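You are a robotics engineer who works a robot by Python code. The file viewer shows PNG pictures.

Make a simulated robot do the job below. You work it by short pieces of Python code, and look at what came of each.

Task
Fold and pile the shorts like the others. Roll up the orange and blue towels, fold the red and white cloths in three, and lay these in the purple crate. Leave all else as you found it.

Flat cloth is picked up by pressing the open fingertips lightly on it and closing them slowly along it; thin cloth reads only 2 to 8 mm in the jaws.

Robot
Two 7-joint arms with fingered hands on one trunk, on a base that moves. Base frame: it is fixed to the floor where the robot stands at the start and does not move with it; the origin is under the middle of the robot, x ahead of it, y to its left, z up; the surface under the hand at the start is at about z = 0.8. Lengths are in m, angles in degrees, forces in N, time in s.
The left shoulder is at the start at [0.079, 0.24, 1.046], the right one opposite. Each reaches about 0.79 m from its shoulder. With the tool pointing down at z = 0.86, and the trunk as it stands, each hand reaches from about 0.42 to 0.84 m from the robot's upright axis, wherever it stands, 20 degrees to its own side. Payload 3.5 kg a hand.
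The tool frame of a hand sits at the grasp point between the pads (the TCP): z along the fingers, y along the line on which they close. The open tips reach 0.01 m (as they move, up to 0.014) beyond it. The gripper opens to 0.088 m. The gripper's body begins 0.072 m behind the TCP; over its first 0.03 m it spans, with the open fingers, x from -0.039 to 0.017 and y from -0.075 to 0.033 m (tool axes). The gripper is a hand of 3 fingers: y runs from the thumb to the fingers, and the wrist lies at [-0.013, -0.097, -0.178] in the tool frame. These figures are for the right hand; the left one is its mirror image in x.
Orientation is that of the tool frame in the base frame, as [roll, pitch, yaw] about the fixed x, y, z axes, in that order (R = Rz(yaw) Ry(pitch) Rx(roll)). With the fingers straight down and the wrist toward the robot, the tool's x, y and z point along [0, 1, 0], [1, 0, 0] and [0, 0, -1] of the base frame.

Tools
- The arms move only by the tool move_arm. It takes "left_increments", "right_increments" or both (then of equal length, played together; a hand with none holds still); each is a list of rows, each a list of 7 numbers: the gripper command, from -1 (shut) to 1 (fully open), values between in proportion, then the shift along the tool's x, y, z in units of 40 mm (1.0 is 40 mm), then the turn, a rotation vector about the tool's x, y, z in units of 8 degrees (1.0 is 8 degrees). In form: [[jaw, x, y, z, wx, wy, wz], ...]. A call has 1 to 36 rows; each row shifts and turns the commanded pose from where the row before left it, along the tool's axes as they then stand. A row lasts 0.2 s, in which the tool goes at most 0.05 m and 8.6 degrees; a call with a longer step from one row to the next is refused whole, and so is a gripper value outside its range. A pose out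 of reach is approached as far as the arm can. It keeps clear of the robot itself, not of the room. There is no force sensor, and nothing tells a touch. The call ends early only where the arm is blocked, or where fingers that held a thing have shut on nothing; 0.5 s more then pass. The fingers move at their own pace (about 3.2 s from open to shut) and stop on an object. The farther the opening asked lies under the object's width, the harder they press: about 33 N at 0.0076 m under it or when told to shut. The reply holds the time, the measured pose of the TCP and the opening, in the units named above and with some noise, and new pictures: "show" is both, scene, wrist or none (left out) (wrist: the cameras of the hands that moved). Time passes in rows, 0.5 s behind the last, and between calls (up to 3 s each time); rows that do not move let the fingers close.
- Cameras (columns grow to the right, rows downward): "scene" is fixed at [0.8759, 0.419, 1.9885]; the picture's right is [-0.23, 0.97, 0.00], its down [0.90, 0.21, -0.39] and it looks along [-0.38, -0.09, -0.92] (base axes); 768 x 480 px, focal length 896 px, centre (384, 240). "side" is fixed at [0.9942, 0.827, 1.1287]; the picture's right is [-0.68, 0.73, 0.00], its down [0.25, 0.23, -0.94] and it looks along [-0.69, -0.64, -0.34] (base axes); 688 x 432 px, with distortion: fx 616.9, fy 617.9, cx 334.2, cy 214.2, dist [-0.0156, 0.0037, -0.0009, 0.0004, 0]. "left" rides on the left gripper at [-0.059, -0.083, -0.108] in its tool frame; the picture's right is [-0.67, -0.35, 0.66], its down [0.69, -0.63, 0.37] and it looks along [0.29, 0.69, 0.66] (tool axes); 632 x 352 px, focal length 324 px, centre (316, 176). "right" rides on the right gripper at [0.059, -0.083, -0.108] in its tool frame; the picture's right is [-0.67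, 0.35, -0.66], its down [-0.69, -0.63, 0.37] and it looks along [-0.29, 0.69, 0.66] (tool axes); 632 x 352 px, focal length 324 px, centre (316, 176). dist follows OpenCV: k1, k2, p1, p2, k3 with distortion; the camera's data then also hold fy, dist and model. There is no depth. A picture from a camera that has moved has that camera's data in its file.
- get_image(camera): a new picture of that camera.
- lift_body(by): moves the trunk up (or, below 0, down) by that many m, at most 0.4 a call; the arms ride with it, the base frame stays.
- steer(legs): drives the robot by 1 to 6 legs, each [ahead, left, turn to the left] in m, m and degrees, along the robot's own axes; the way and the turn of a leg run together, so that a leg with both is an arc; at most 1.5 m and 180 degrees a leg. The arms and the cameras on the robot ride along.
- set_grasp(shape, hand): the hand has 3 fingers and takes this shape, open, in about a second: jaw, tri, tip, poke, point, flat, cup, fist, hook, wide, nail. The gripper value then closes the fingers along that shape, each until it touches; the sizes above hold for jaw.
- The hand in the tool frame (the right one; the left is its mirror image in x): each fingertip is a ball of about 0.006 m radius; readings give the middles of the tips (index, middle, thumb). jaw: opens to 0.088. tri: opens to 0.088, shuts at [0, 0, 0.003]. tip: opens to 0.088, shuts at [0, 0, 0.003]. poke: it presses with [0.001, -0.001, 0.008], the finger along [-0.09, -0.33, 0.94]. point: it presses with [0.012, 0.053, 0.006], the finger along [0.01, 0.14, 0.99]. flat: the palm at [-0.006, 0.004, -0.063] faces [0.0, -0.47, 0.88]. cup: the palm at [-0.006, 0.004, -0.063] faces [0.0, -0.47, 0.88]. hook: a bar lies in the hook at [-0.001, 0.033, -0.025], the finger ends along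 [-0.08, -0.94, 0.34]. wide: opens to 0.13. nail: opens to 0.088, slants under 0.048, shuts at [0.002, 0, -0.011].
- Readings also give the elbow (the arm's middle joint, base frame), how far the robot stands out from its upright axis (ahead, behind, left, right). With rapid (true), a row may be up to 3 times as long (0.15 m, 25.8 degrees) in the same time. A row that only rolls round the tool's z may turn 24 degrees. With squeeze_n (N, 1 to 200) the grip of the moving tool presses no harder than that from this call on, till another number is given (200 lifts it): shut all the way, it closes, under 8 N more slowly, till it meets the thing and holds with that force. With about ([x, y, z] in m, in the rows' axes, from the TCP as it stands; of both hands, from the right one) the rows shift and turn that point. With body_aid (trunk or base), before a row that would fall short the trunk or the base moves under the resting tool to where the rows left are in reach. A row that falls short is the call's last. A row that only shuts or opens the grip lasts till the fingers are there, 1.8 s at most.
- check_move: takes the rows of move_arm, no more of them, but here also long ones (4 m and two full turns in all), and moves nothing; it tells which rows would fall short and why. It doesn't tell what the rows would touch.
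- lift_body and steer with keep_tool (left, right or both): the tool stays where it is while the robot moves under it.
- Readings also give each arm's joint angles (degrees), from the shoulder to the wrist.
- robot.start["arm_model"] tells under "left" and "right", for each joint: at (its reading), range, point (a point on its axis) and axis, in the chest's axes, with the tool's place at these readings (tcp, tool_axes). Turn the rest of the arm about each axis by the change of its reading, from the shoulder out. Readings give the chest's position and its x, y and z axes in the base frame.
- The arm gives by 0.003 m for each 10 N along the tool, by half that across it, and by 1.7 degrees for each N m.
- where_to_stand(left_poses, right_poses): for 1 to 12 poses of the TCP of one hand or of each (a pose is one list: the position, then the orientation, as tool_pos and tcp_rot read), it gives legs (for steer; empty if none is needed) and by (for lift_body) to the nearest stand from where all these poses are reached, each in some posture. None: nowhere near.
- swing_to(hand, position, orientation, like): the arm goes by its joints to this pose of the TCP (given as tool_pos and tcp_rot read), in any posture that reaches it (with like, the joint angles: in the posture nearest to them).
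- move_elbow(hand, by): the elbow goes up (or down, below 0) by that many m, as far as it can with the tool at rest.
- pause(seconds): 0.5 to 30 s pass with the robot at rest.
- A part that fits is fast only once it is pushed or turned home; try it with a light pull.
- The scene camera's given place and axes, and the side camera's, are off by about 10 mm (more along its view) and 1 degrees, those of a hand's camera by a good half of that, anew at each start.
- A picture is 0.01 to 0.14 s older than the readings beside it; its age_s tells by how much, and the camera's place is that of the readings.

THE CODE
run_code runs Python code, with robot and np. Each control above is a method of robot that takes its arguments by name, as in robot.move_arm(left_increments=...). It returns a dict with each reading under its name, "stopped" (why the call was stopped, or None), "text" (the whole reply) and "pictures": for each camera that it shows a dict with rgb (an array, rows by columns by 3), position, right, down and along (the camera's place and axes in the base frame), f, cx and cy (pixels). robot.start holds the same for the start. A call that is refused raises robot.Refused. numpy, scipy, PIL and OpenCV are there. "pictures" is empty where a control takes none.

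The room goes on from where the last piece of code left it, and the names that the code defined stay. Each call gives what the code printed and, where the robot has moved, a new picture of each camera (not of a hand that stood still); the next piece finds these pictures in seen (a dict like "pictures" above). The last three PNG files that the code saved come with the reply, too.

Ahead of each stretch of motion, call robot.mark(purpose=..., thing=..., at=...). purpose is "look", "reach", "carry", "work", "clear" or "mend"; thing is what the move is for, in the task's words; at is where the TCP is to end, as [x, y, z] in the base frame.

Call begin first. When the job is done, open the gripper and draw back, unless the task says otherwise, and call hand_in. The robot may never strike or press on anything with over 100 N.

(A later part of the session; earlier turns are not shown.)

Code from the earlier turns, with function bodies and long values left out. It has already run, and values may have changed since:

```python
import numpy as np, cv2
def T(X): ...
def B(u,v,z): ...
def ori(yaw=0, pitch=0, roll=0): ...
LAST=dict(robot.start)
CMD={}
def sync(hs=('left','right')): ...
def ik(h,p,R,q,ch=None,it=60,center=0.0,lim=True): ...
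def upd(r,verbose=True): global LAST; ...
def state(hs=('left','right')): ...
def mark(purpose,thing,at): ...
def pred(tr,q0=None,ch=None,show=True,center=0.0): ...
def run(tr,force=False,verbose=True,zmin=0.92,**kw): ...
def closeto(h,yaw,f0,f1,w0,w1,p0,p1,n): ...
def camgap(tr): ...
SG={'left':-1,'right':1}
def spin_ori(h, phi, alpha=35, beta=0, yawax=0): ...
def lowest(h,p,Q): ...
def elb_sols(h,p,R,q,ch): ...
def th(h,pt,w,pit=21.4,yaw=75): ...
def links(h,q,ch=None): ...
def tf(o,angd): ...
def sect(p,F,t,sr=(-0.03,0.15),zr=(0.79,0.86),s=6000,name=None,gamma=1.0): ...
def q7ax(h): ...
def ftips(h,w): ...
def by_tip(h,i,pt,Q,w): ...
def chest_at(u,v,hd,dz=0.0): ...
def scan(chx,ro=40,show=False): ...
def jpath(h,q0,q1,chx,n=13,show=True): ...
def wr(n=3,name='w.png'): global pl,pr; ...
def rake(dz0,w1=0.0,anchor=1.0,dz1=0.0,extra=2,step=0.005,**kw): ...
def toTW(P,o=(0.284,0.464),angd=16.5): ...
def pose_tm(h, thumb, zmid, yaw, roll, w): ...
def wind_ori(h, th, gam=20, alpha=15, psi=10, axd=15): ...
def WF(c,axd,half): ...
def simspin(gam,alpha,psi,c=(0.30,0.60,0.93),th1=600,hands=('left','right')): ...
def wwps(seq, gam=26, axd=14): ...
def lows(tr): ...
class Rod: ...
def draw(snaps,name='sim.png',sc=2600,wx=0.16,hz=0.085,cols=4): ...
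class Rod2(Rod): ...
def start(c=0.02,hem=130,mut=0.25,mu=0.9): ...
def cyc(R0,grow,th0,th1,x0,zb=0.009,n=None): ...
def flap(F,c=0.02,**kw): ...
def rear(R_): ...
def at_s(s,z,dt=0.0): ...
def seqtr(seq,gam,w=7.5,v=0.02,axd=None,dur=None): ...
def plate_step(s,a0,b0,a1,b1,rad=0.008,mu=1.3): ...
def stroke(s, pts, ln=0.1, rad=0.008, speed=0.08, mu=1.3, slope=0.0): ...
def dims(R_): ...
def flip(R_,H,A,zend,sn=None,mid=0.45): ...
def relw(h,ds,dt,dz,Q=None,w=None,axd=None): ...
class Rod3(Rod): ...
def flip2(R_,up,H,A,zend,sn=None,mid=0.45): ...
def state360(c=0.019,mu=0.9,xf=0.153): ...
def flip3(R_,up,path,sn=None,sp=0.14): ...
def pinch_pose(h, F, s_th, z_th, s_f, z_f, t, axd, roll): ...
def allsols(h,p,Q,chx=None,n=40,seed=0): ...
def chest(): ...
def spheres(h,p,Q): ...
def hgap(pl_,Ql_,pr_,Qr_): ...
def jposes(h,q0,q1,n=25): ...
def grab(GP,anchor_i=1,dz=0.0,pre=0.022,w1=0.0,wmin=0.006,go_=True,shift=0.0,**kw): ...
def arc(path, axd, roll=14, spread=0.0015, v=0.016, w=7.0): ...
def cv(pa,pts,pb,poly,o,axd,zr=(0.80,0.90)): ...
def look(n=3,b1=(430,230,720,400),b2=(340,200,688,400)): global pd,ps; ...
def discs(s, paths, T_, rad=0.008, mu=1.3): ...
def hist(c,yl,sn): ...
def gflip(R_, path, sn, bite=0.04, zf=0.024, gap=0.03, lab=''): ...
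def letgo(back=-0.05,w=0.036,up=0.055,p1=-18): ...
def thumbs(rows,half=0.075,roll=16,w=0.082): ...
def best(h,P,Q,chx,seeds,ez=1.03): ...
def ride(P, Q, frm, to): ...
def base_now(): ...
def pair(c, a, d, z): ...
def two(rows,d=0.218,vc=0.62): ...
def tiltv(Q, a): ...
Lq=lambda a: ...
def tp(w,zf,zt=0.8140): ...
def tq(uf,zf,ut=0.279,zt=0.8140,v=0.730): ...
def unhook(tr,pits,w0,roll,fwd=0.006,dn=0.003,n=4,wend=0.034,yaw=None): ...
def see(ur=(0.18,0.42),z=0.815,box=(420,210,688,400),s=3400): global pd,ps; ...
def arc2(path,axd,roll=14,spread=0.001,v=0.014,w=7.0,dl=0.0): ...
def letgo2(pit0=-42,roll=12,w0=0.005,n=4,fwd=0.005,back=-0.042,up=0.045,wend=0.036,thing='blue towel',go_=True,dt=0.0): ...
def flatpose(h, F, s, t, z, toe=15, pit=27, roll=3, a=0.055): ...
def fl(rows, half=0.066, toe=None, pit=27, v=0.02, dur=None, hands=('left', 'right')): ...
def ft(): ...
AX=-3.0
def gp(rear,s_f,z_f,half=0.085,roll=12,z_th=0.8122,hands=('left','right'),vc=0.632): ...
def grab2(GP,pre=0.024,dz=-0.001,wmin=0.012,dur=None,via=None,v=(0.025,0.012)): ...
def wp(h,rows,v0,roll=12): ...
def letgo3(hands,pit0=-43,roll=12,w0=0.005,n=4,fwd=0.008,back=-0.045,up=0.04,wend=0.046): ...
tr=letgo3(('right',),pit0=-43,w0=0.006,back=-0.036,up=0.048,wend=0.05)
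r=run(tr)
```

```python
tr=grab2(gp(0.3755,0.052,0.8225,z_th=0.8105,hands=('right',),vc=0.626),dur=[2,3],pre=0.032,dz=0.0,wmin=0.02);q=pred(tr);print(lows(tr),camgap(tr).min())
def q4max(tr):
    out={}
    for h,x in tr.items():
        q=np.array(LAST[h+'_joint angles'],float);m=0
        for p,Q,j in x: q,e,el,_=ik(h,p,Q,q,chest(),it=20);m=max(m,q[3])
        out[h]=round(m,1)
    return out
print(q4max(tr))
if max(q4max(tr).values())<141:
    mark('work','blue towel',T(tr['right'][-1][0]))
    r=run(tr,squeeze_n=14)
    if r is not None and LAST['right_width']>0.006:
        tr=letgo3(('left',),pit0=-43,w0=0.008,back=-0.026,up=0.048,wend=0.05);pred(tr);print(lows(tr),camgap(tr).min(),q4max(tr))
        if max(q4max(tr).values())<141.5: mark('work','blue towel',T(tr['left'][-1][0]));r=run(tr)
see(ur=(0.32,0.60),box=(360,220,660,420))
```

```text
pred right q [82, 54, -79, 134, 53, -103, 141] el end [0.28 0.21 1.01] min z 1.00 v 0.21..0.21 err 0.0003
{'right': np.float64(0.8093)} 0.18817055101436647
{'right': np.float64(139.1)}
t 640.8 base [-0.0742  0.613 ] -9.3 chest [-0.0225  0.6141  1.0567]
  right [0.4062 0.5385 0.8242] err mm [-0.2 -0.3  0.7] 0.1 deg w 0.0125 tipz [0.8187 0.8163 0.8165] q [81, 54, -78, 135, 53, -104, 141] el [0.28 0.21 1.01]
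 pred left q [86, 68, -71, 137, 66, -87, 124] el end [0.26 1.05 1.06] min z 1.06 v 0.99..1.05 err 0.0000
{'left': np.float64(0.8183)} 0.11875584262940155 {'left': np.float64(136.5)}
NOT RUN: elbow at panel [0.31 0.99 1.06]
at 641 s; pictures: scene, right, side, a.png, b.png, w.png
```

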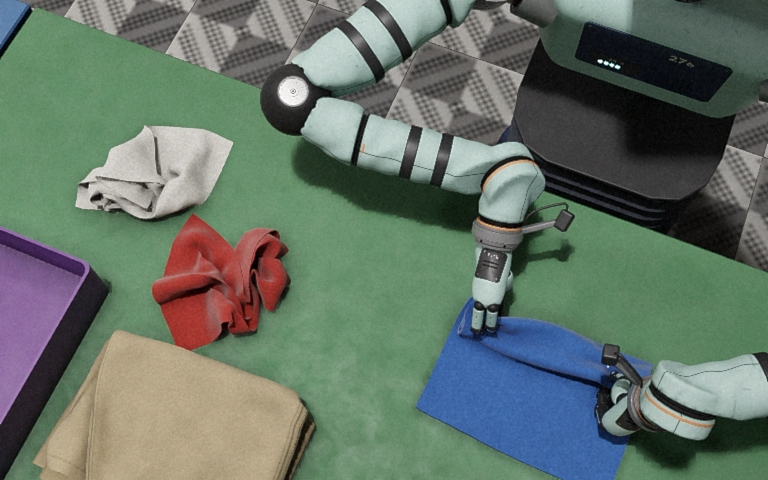

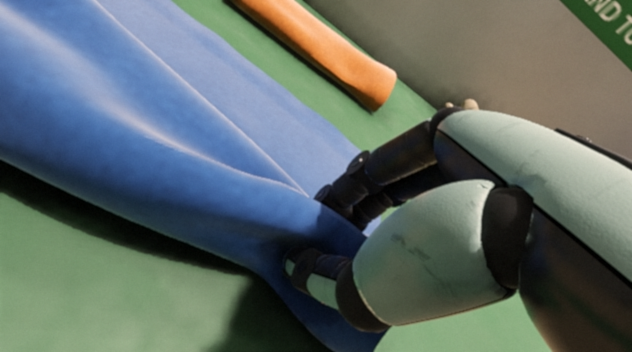

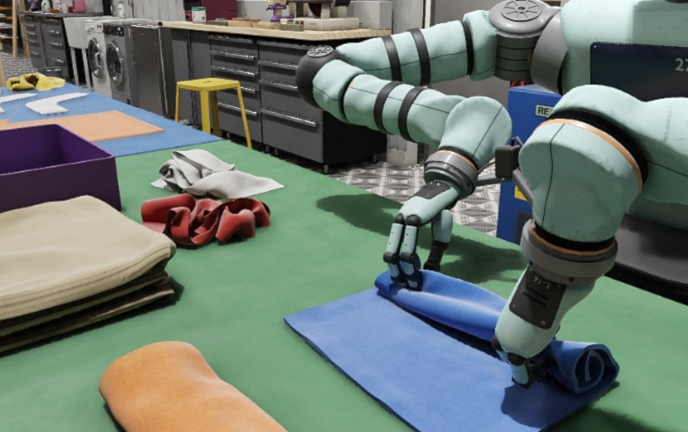

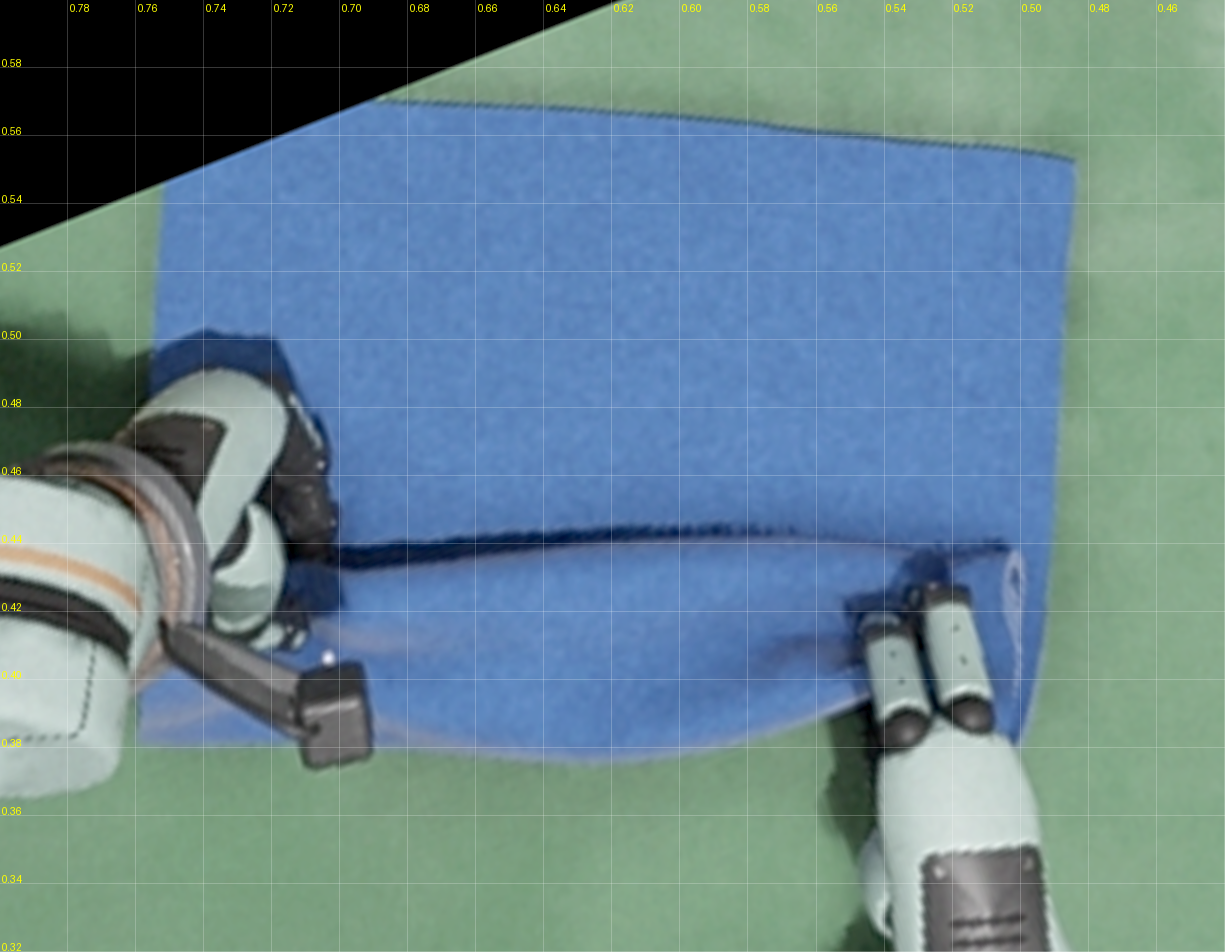

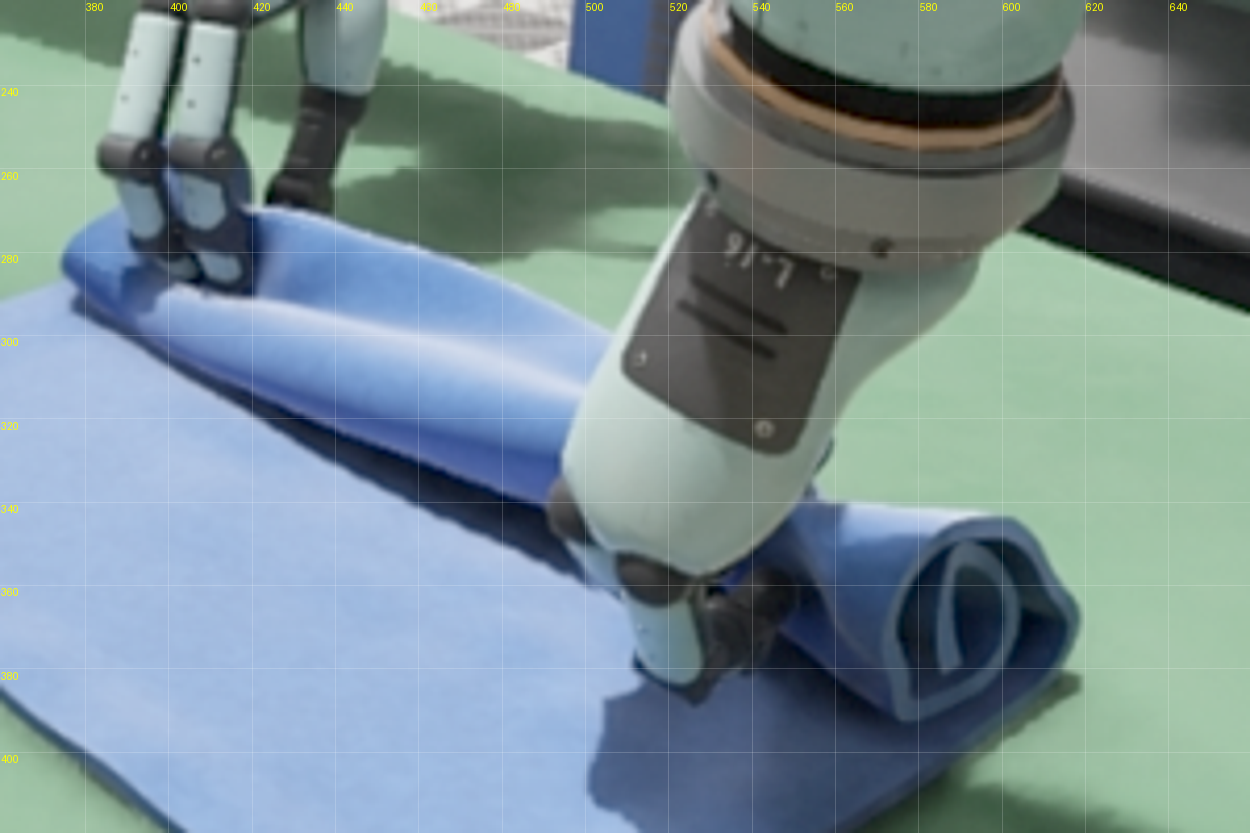

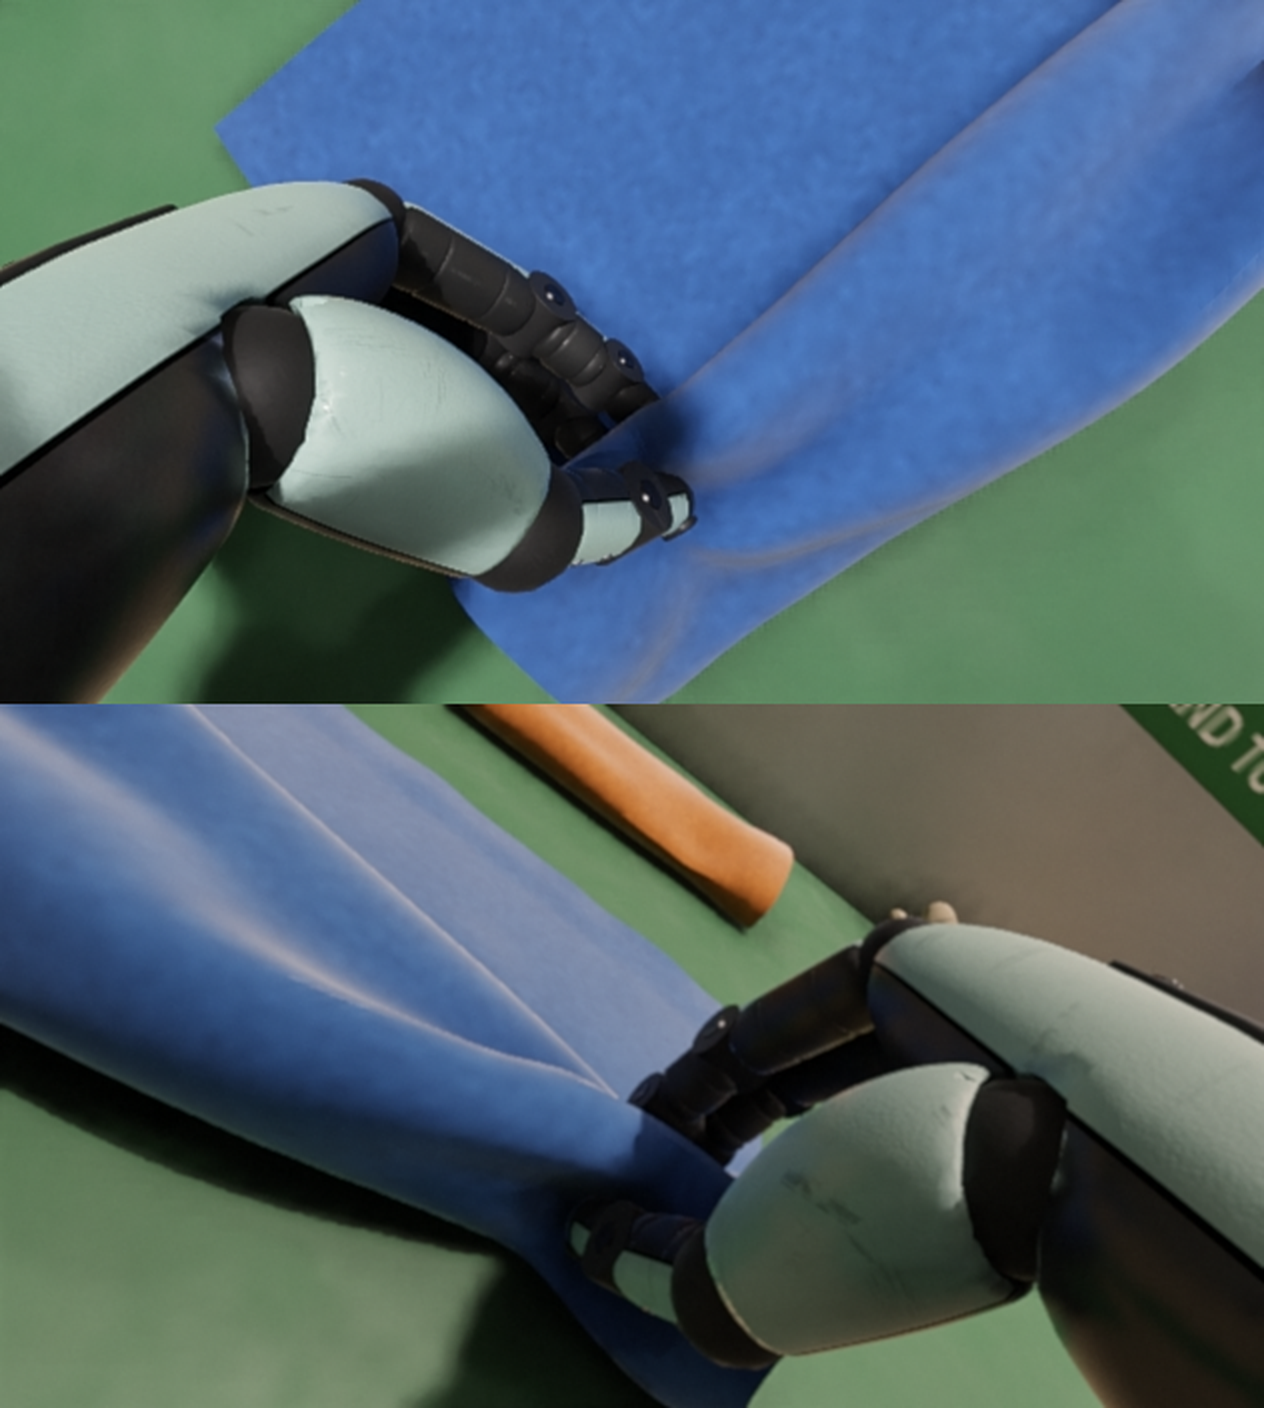

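```python
for dv in (0.06,0.09,0.12):
    ch=chest_at(-0.0742,0.613-dv,-9.3,0) if True else None
    print(dv,T(ch[0]))
    t=letgo3(('left',),pit0=-43,w0=0.008,back=-0.026,up=0.048,wend=0.05)
    g=gp(0.3765,0.05,0.8225,z_th=0.8105,hands=('left',),vc=0.626)['left']
    t['left']+=[(g[0],g[1],0),(B(0.45,0.71,0.855),ori(-3,-24,-12),0),(B(0.50,0.707,0.835),ori(-3,-43,-12),0)]
    q=np.array(LAST['left_joint angles'],float);E=[]
    for p,Q,j in t['left']:
        q,e,el,_=ik('left',p,Q,q,ch,it=60);E.append([*T(el),q[3],e])
    E=np.array(E);d=np.hypot(np.maximum(0.35-E[:,0],0),np.maximum(1.012-E[:,1],0));print(E[[0,4,-4,-3,-2,-1]].round(3),d.min().round(3))
```

```text
0.06 [-0.0224  0.5541  1.0567]
[[  0.28    0.971   1.061  97.374   0.   ]
 [  0.26    0.994   1.064 109.743   0.   ]
 [  0.209   1.038   1.07  138.749   0.   ]
 [  0.202   1.04    1.022 141.49    0.   ]
 [  0.264   0.99    1.081 107.613   0.   ]
 [  0.314   0.916   1.062  71.951   0.   ]] 0.081
0.09 [-0.0224  0.5241  1.0567]
[[  0.266   0.958   1.062  97.632   0.   ]
 [  0.243   0.981   1.067 109.899   0.   ]
 [  0.18    1.024   1.079 138.739   0.   ]
 [  0.173   1.028   1.036 141.523   0.   ]
 [  0.247   0.977   1.081 107.767   0.   ]
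 [  0.305   0.903   1.062  72.294   0.   ]] 0.1
0.12 [-0.0224  0.4941  1.0567]
[[  0.252   0.942   1.065  97.2     0.   ]
 [  0.226   0.965   1.07  109.458   0.   ]
 [  0.151   1.006   1.092 137.995   0.   ]
 [  0.146   1.01    1.055 140.794   0.   ]
 [  0.23    0.961   1.083 107.333   0.   ]
 [  0.297   0.888   1.062  71.965   0.   ]] 0.12
at 641 s; pictures: none, as the robot has not moved
```

```python
mark('work','blue towel',(0.41,0.71,0.878))
r=robot.steer(legs=[[-0.018,-0.09,0]],keep_tool='both');upd(r,False);print(r['stopped']);sync();state()
tr=letgo3(('left',),pit0=-43,w0=0.008,back=-0.03,up=0.048,wend=0.05);pred(tr);print(lows(tr),camgap(tr).min(),q4max(tr))
if max(q4max(tr).values())<141: r=run(tr)
see(ur=(0.32,0.60),box=(360,220,660,420))
```

```text
None
t 643.5 base [-0.0917  0.5235] -9.4 chest [-0.0416  0.5235  1.0566]
  left [0.4346 0.7086 0.8329] err mm [0. 0. 0.] 0.0 deg w 0.0077 tipz [0.8201 0.8193 0.8323] q [88, 63, -73, 89, 131, -97, 79] el [0.26 0.94 1.06]
  right [0.4065 0.5369 0.824 ] err mm [0. 0. 0.] 0.0 deg w 0.0115 tipz [0.8182 0.8158 0.8163] q [86, 36, -78, 121, 58, -110, 144] el [0.3  0.21 0.99]
 pred left q [73, 85, -61, 135, 64, -68, 104] el end [0.17 1.02 1.07] min z 1.06 v 0.95..1.02 err 0.0000
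{'left': np.float64(0.8184)} 0.11826634616537819 {'left': np.float64(135.4)}
t 646.2 base [-0.0916  0.5236] -9.4 chest [-0.0421  0.5238  1.0566]
  left [0.4128 0.7099 0.8773] err mm [ 0.1  0.3 -0.6] 0.1 deg w 0.0509 tipz [0.8726 0.8711 0.864 ] q [73, 85, -61, 136, 64, -70, 104] el [0.17 1.02 1.07]
at 646 s; pictures: scene, left, side, a.png, b.png, w.png
```

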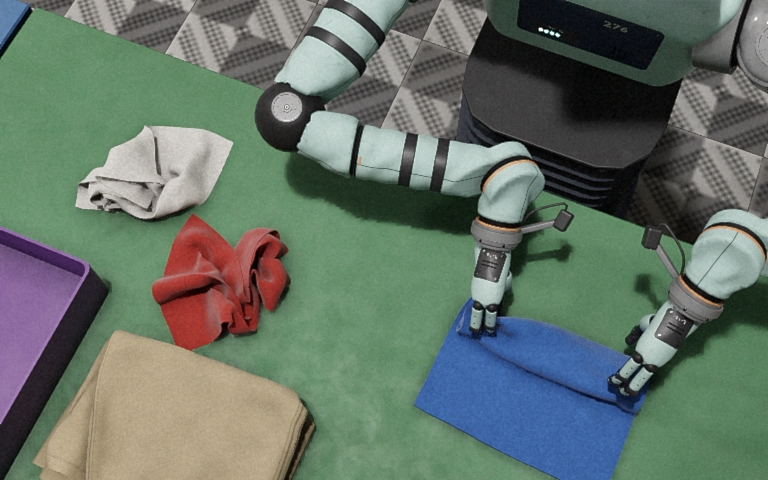

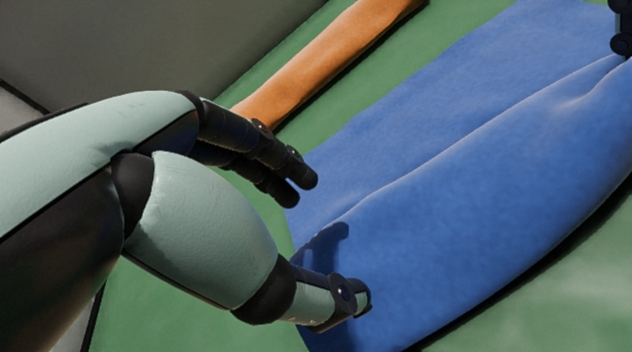

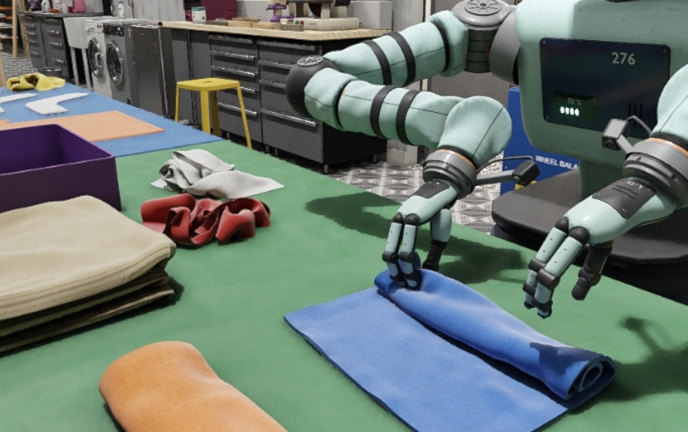

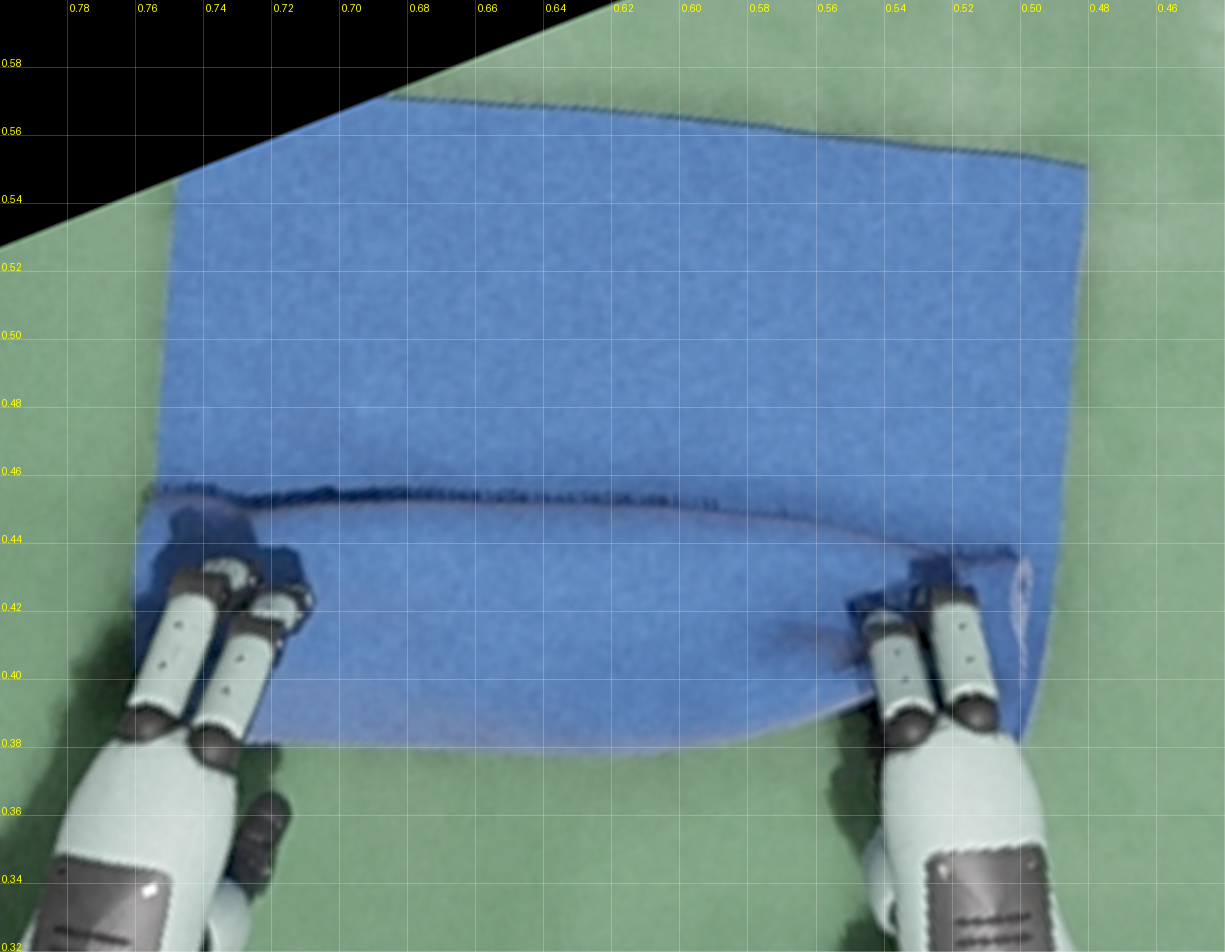

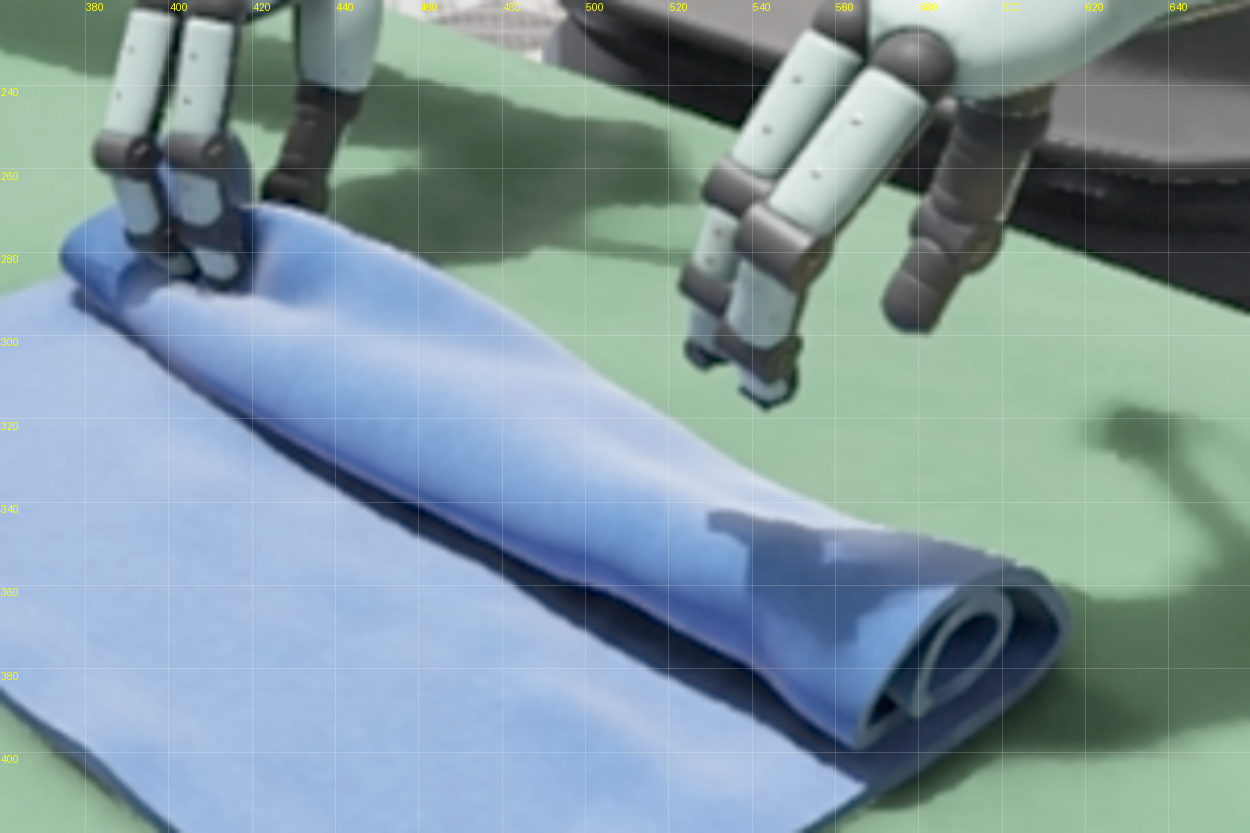

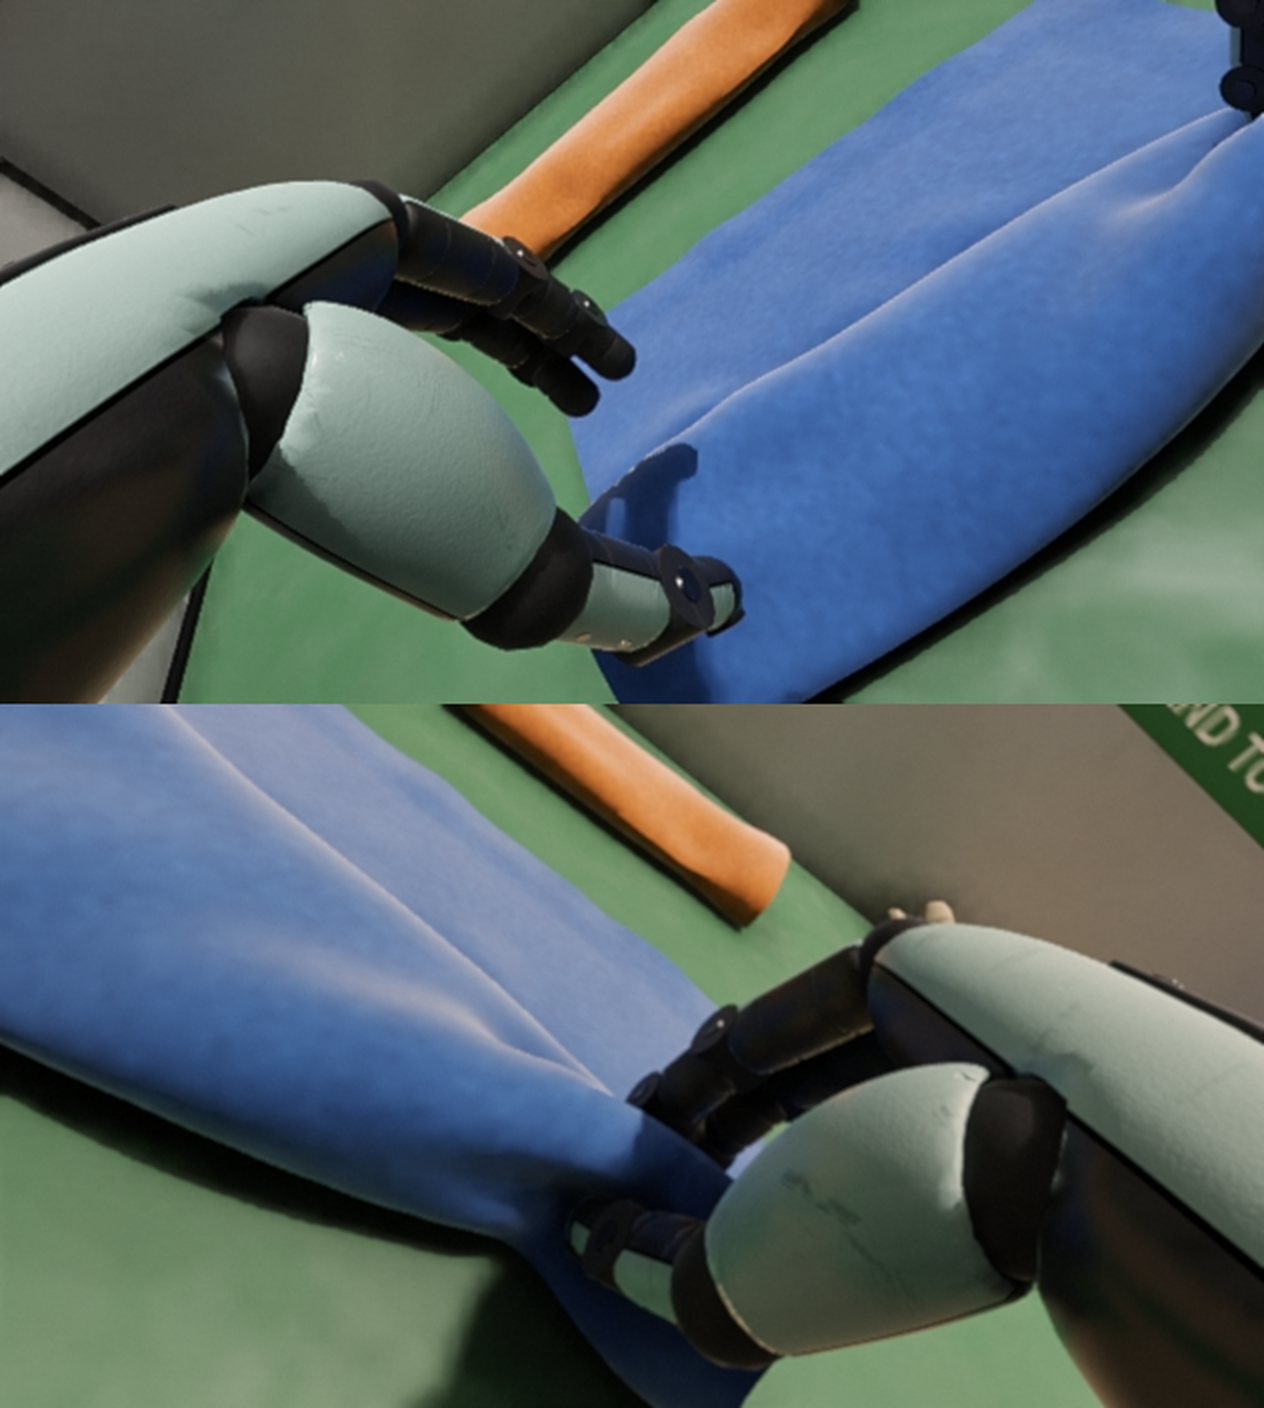

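```python
AX=-4.0
tr=grab2(gp(0.3755,0.052,0.8225,z_th=0.8105,hands=('left',),vc=0.625),dur=[2,3],pre=0.032,dz=0.0,wmin=0.02);q=pred(tr);print(lows(tr),camgap(tr).min(),q4max(tr))
if max(q4max(tr).values())<141:
    mark('work','blue towel',T(tr['left'][-1][0]))
    r=run(tr,squeeze_n=14)
    if r is not None and LAST['left_width']>0.006:
        tr=arc2([(0.002,0.840,6),(0.016,0.854,-9),(0.038,0.858,-25),(0.060,0.854,-37),(0.078,0.846,-43),(0.084,0.840,-44),(0.072,0.836,-44)],AX,roll=12,v=0.011,w=6)
        pred(tr);print(lows(tr));mark('work','blue towel',T(tr['right'][-1][0]));r=run(tr)
see(ur=(0.36,0.62),box=(330,230,640,432))
```

```text
pred left q [63, 81, -63, 134, 42, -65, 109] el end [0.17 1.02 1.03] min z 1.03 v 1.02..1.03 err 0.0003
{'left': np.float64(0.8093)} 0.09962313207510604 {'left': np.float64(139.1)}
t 650.8 base [-0.0916  0.5236] -9.4 chest [-0.0424  0.5237  1.0566]
  left [0.4163 0.7075 0.8244] err mm [-0.5 -0.2  0.9] 0.1 deg w 0.0096 tipz [0.8186 0.8159 0.816 ] q [62, 80, -62, 135, 43, -66, 109] el [0.17 1.02 1.03]
 pred left q [92, 52, -75, 67, 135, -102, 70] el end [0.29 0.89 1.06] min z 1.04 v 0.88..1.02 err 0.0003
 pred right q [94, 24, -64, 56, 123, -107, 95] el end [0.31 0.28 1.02] min z 1.00 v 0.21..0.29 err 0.0000
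{'left': np.float64(0.8181), 'right': np.float64(0.8181)}
t 654.0 base [-0.0916  0.5236] -9.4 chest [-0.041   0.5236  1.0569]
  left [0.4891 0.7032 0.8362] err mm [-0.4 -0.5  0.2] 0.2 deg w 0.0042 tipz [0.8256 0.8212 0.8346] q [92, 53, -75, 69, 134, -102, 71] el [0.29 0.89 1.06]
  right [0.4777 0.5311 0.8367] err mm [0.3 0.2 0.7] 0.3 deg w 0.007 tipz [0.8252 0.8221 0.8368] q [94, 25, -63, 59, 123, -107, 96] el [0.31 0.28 1.02]
at 654 s; pictures: scene, right, left, side, a.png, b.png, w.png
```

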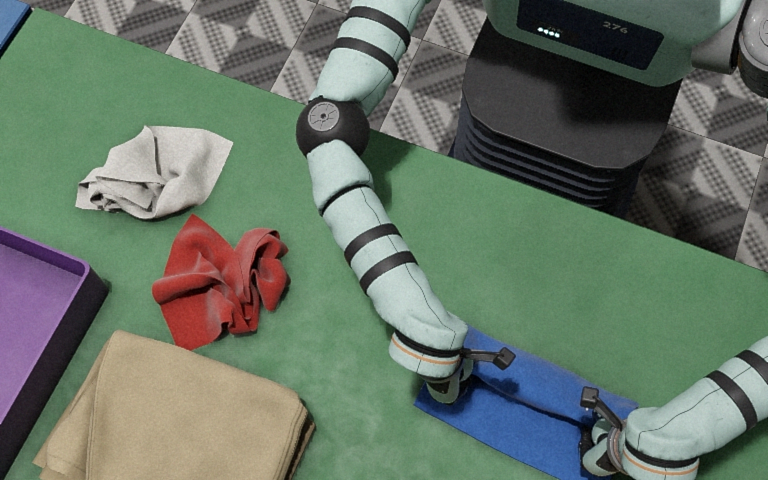

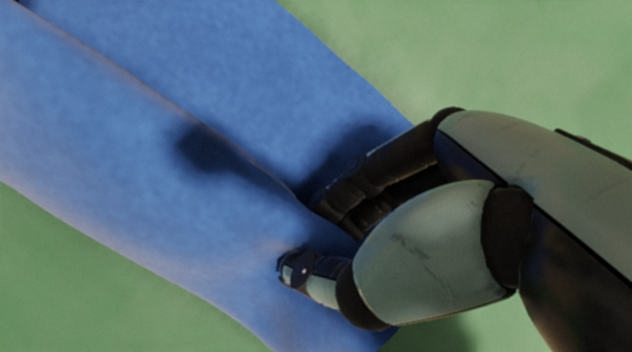

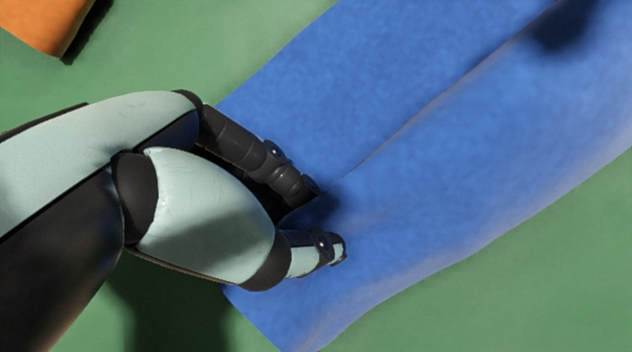

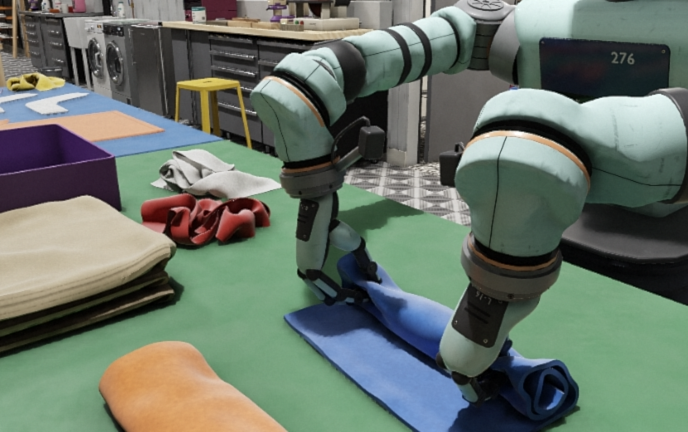

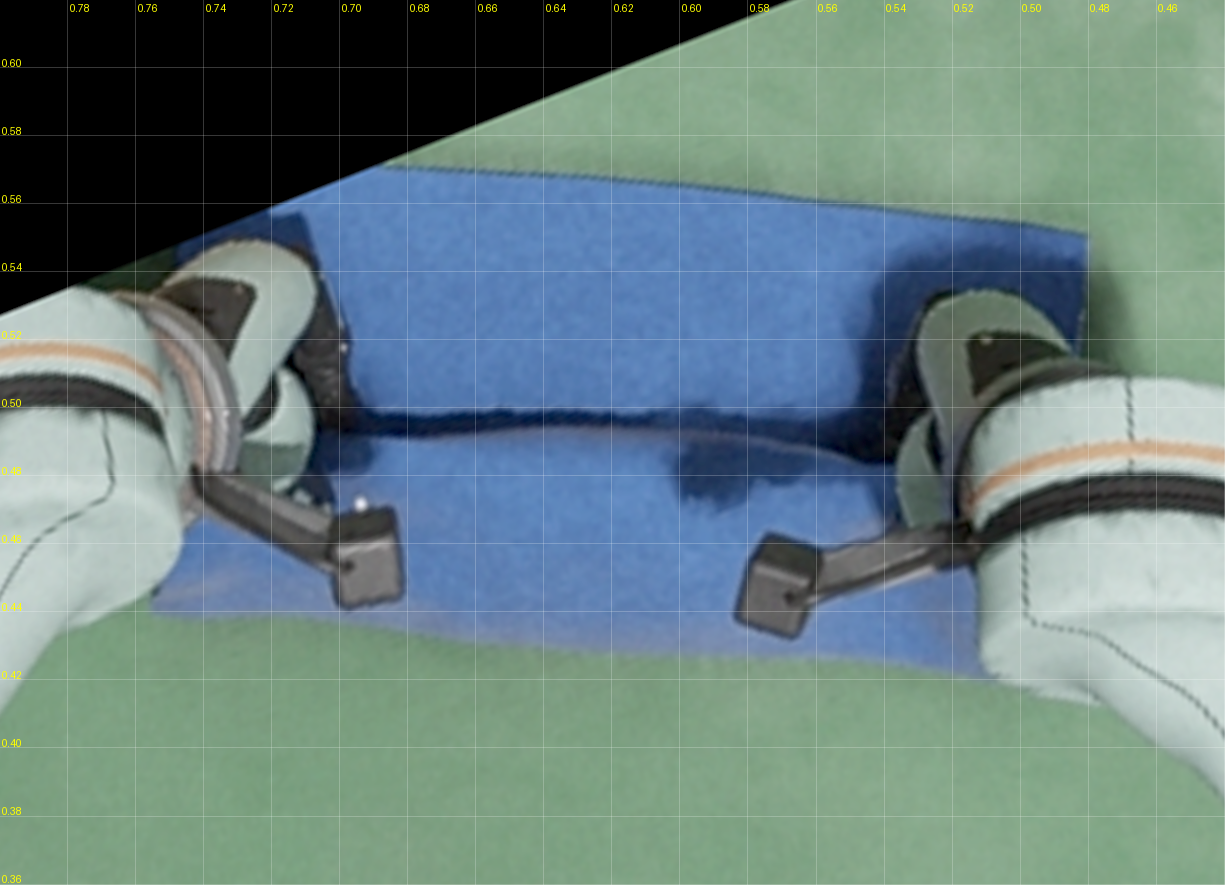

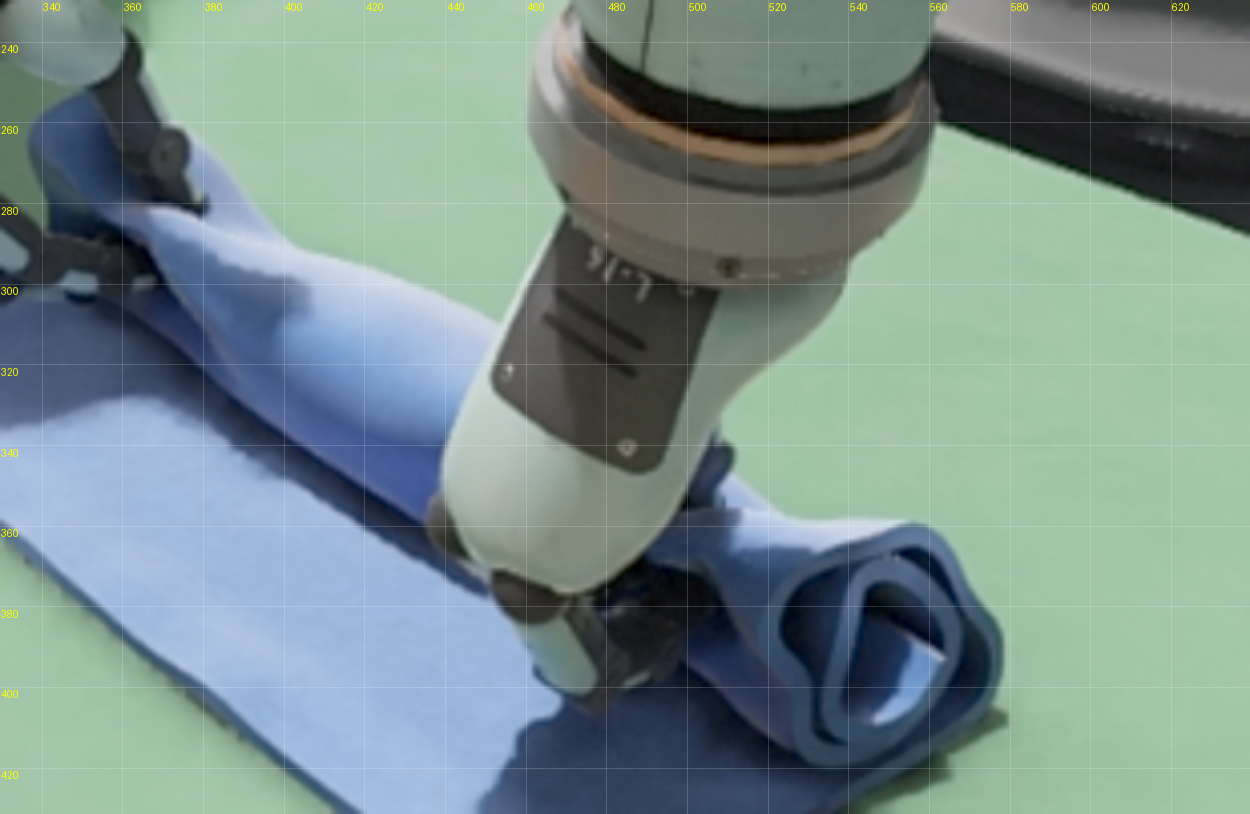

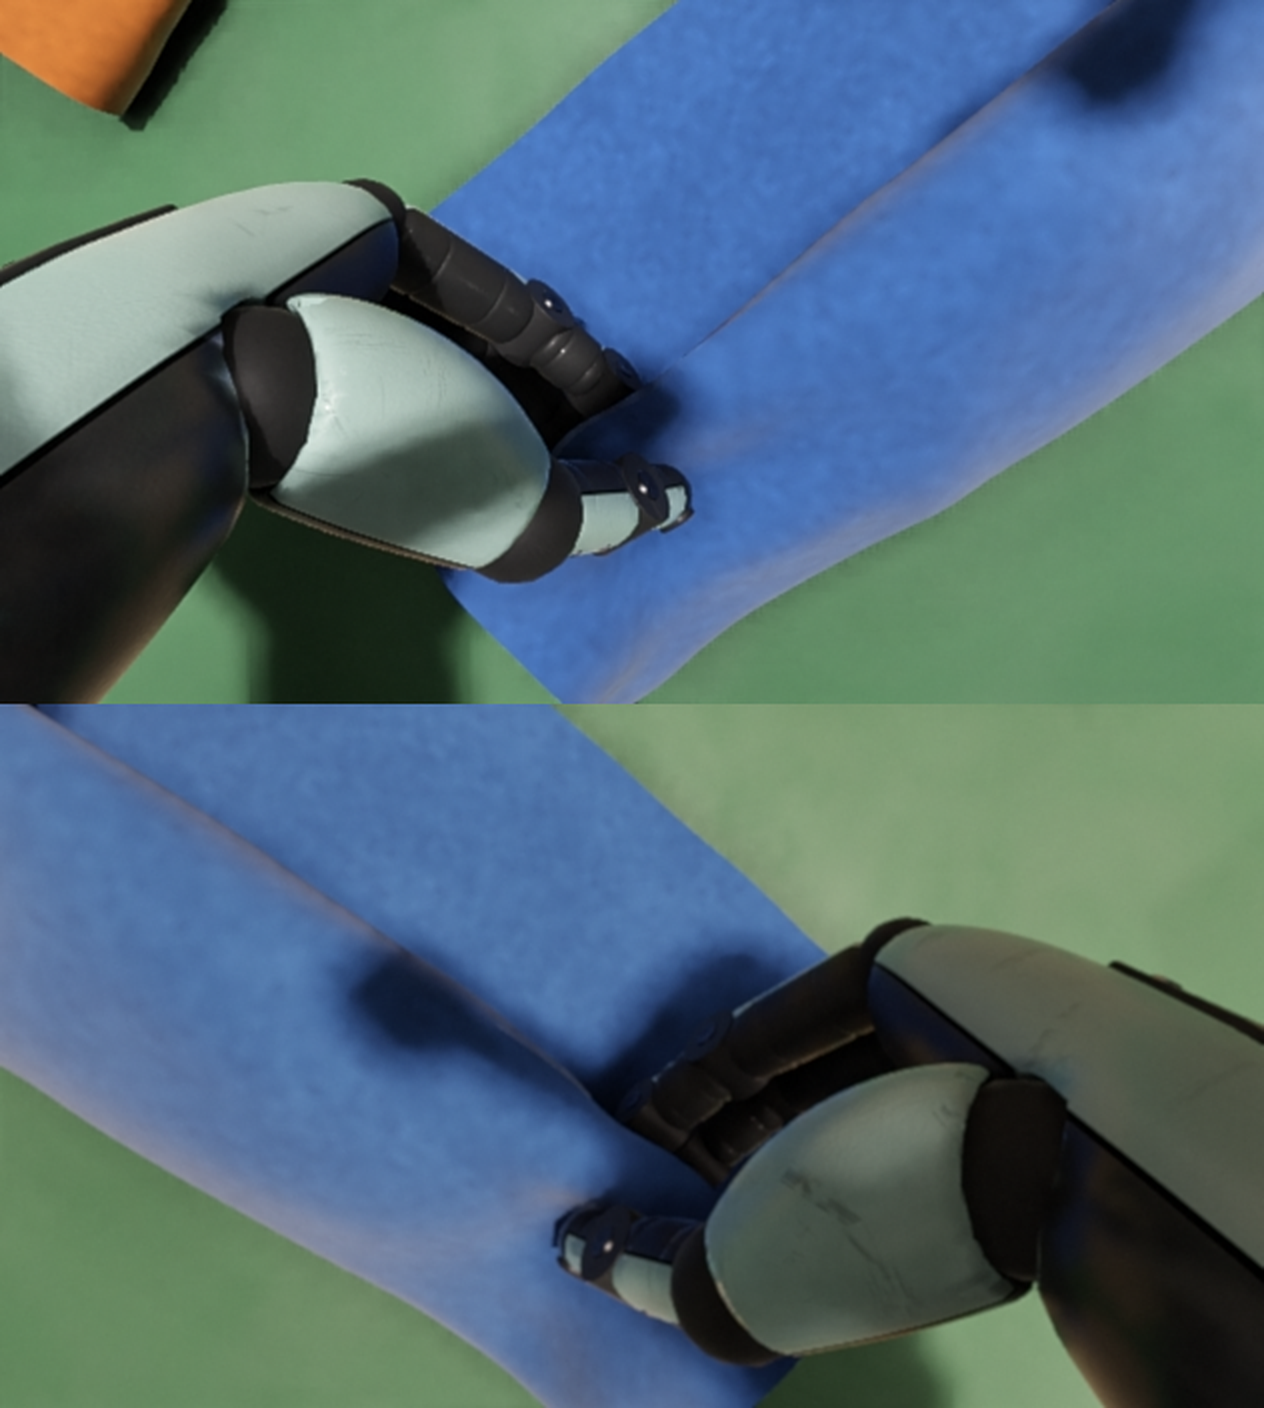

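```python
def pdist(E):
    E=np.array(E);return np.sqrt(np.maximum(0.35-E[:,0],0)**2+np.maximum(1.012-E[:,1],0)**2+np.maximum(E[:,2]-1.11,0)**2)
sols=elb_sols('left',*CMD['left'],np.array(LAST['left_joint angles'],float),chest())
print(sorted([(round(e[2],2),round(e[1],2)) for e,q in sols])[::4])
for zt in (1.06,1.17,1.2):
  q0=min(sols,key=lambda s:abs(s[0][2]-zt))[1]
  for bu,bv in ((-0.03,0.523),(-0.025,0.49)):
    ch=chest_at(bu,bv,-9.4,0);out={}
    for h,vv,du in (('left',0.70,0.006),('right',0.53,-0.006)):
        t=letgo3((h,),pit0=-43,w0=0.008,back=-0.03,up=0.055,wend=0.05)[h]
        g=gp(0.432,0.052,0.826,z_th=0.8105,hands=(h,),vc=0.617)[h]
        t+=[(g[0],g[1],0)]+[(B(u+du,vv,z),ori(-4,p,SG[h]*12),0) for u,z,p in ((0.47,0.825,10),(0.485,0.86,-9),(0.51,0.863,-25),(0.535,0.855,-37),(0.56,0.838,-43))]
        q=q0.copy() if h=='left' else np.array(LAST['right_joint angles'],float);E=[]
        for p,Q,j in t:
            q,e,el,_=ik(h,p,Q,q,ch,it=60);E.append([*T(el),q[3],e])
        out[h]=np.array(E)
    print(zt,bu,bv,'clear %.3f'%pdist(out['left']).min(),'q4',[(out[h][:,3].min().round(),out[h][:,3].max().round(),out[h][:,4].max().round(4)) for h in out],'zmin',out['left'][:,2].min().round(2))
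```

```text
[(np.float64(0.93), np.float64(0.83)), (np.float64(0.94), np.float64(0.85)), (np.float64(0.97), np.float64(0.87)), (np.float64(1.0), np.float64(0.88)), (np.float64(1.02), np.float64(0.89)), (np.float64(1.05), np.float64(0.89)), (np.float64(1.08), np.float64(0.89)), (np.float64(1.11), np.float64(0.87)), (np.float64(1.13), np.float64(0.86))]
1.06 -0.03 0.523 clear 0.068 q4 [(np.float64(63.0), np.float64(140.0), np.float64(0.0002)), (np.float64(51.0), np.float64(125.0), np.float64(0.0001))] zmin 1.04
1.06 -0.025 0.49 clear 0.088 q4 [(np.float64(65.0), np.float64(140.0), np.float64(0.0003)), (np.float64(47.0), np.float64(121.0), np.float64(0.0001))] zmin 1.06
1.17 -0.03 0.523 clear 0.093 q4 [(np.float64(62.0), np.float64(139.0), np.float64(0.0002)), (np.float64(51.0), np.float64(125.0), np.float64(0.0001))] zmin 1.14
1.17 -0.025 0.49 clear 0.118 q4 [(np.float64(64.0), np.float64(139.0), np.float64(0.0003)), (np.float64(47.0), np.float64(121.0), np.float64(0.0001))] zmin 1.15
1.2 -0.03 0.523 clear 0.093 q4 [(np.float64(62.0), np.float64(139.0), np.float64(0.0002)), (np.float64(51.0), np.float64(125.0), np.float64(0.0001))] zmin 1.14
1.2 -0.025 0.49 clear 0.118 q4 [(np.float64(64.0), np.float64(139.0), np.float64(0.0003)), (np.float64(47.0), np.float64(121.0), np.float64(0.0001))] zmin 1.15
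at 654 s; pictures: none, as the robot has not moved
```

```python
state()
see()
```

```text
t 654.0 base [-0.0916  0.5236] -9.4 chest [-0.041   0.5236  1.0569]
  left [0.4891 0.7032 0.8362] err mm [-0.4 -0.5  0.2] 0.2 deg w 0.0042 tipz [0.8256 0.8212 0.8346] q [92, 53, -75, 69, 134, -102, 71] el [0.29 0.89 1.06]
  right [0.4777 0.5311 0.8367] err mm [0.3 0.2 0.7] 0.3 deg w 0.007 tipz [0.8252 0.8221 0.8368] q [94, 25, -63, 59, 123, -107, 96] el [0.31 0.28 1.02]
at 654 s; pictures: a.png, b.png, w.png
```

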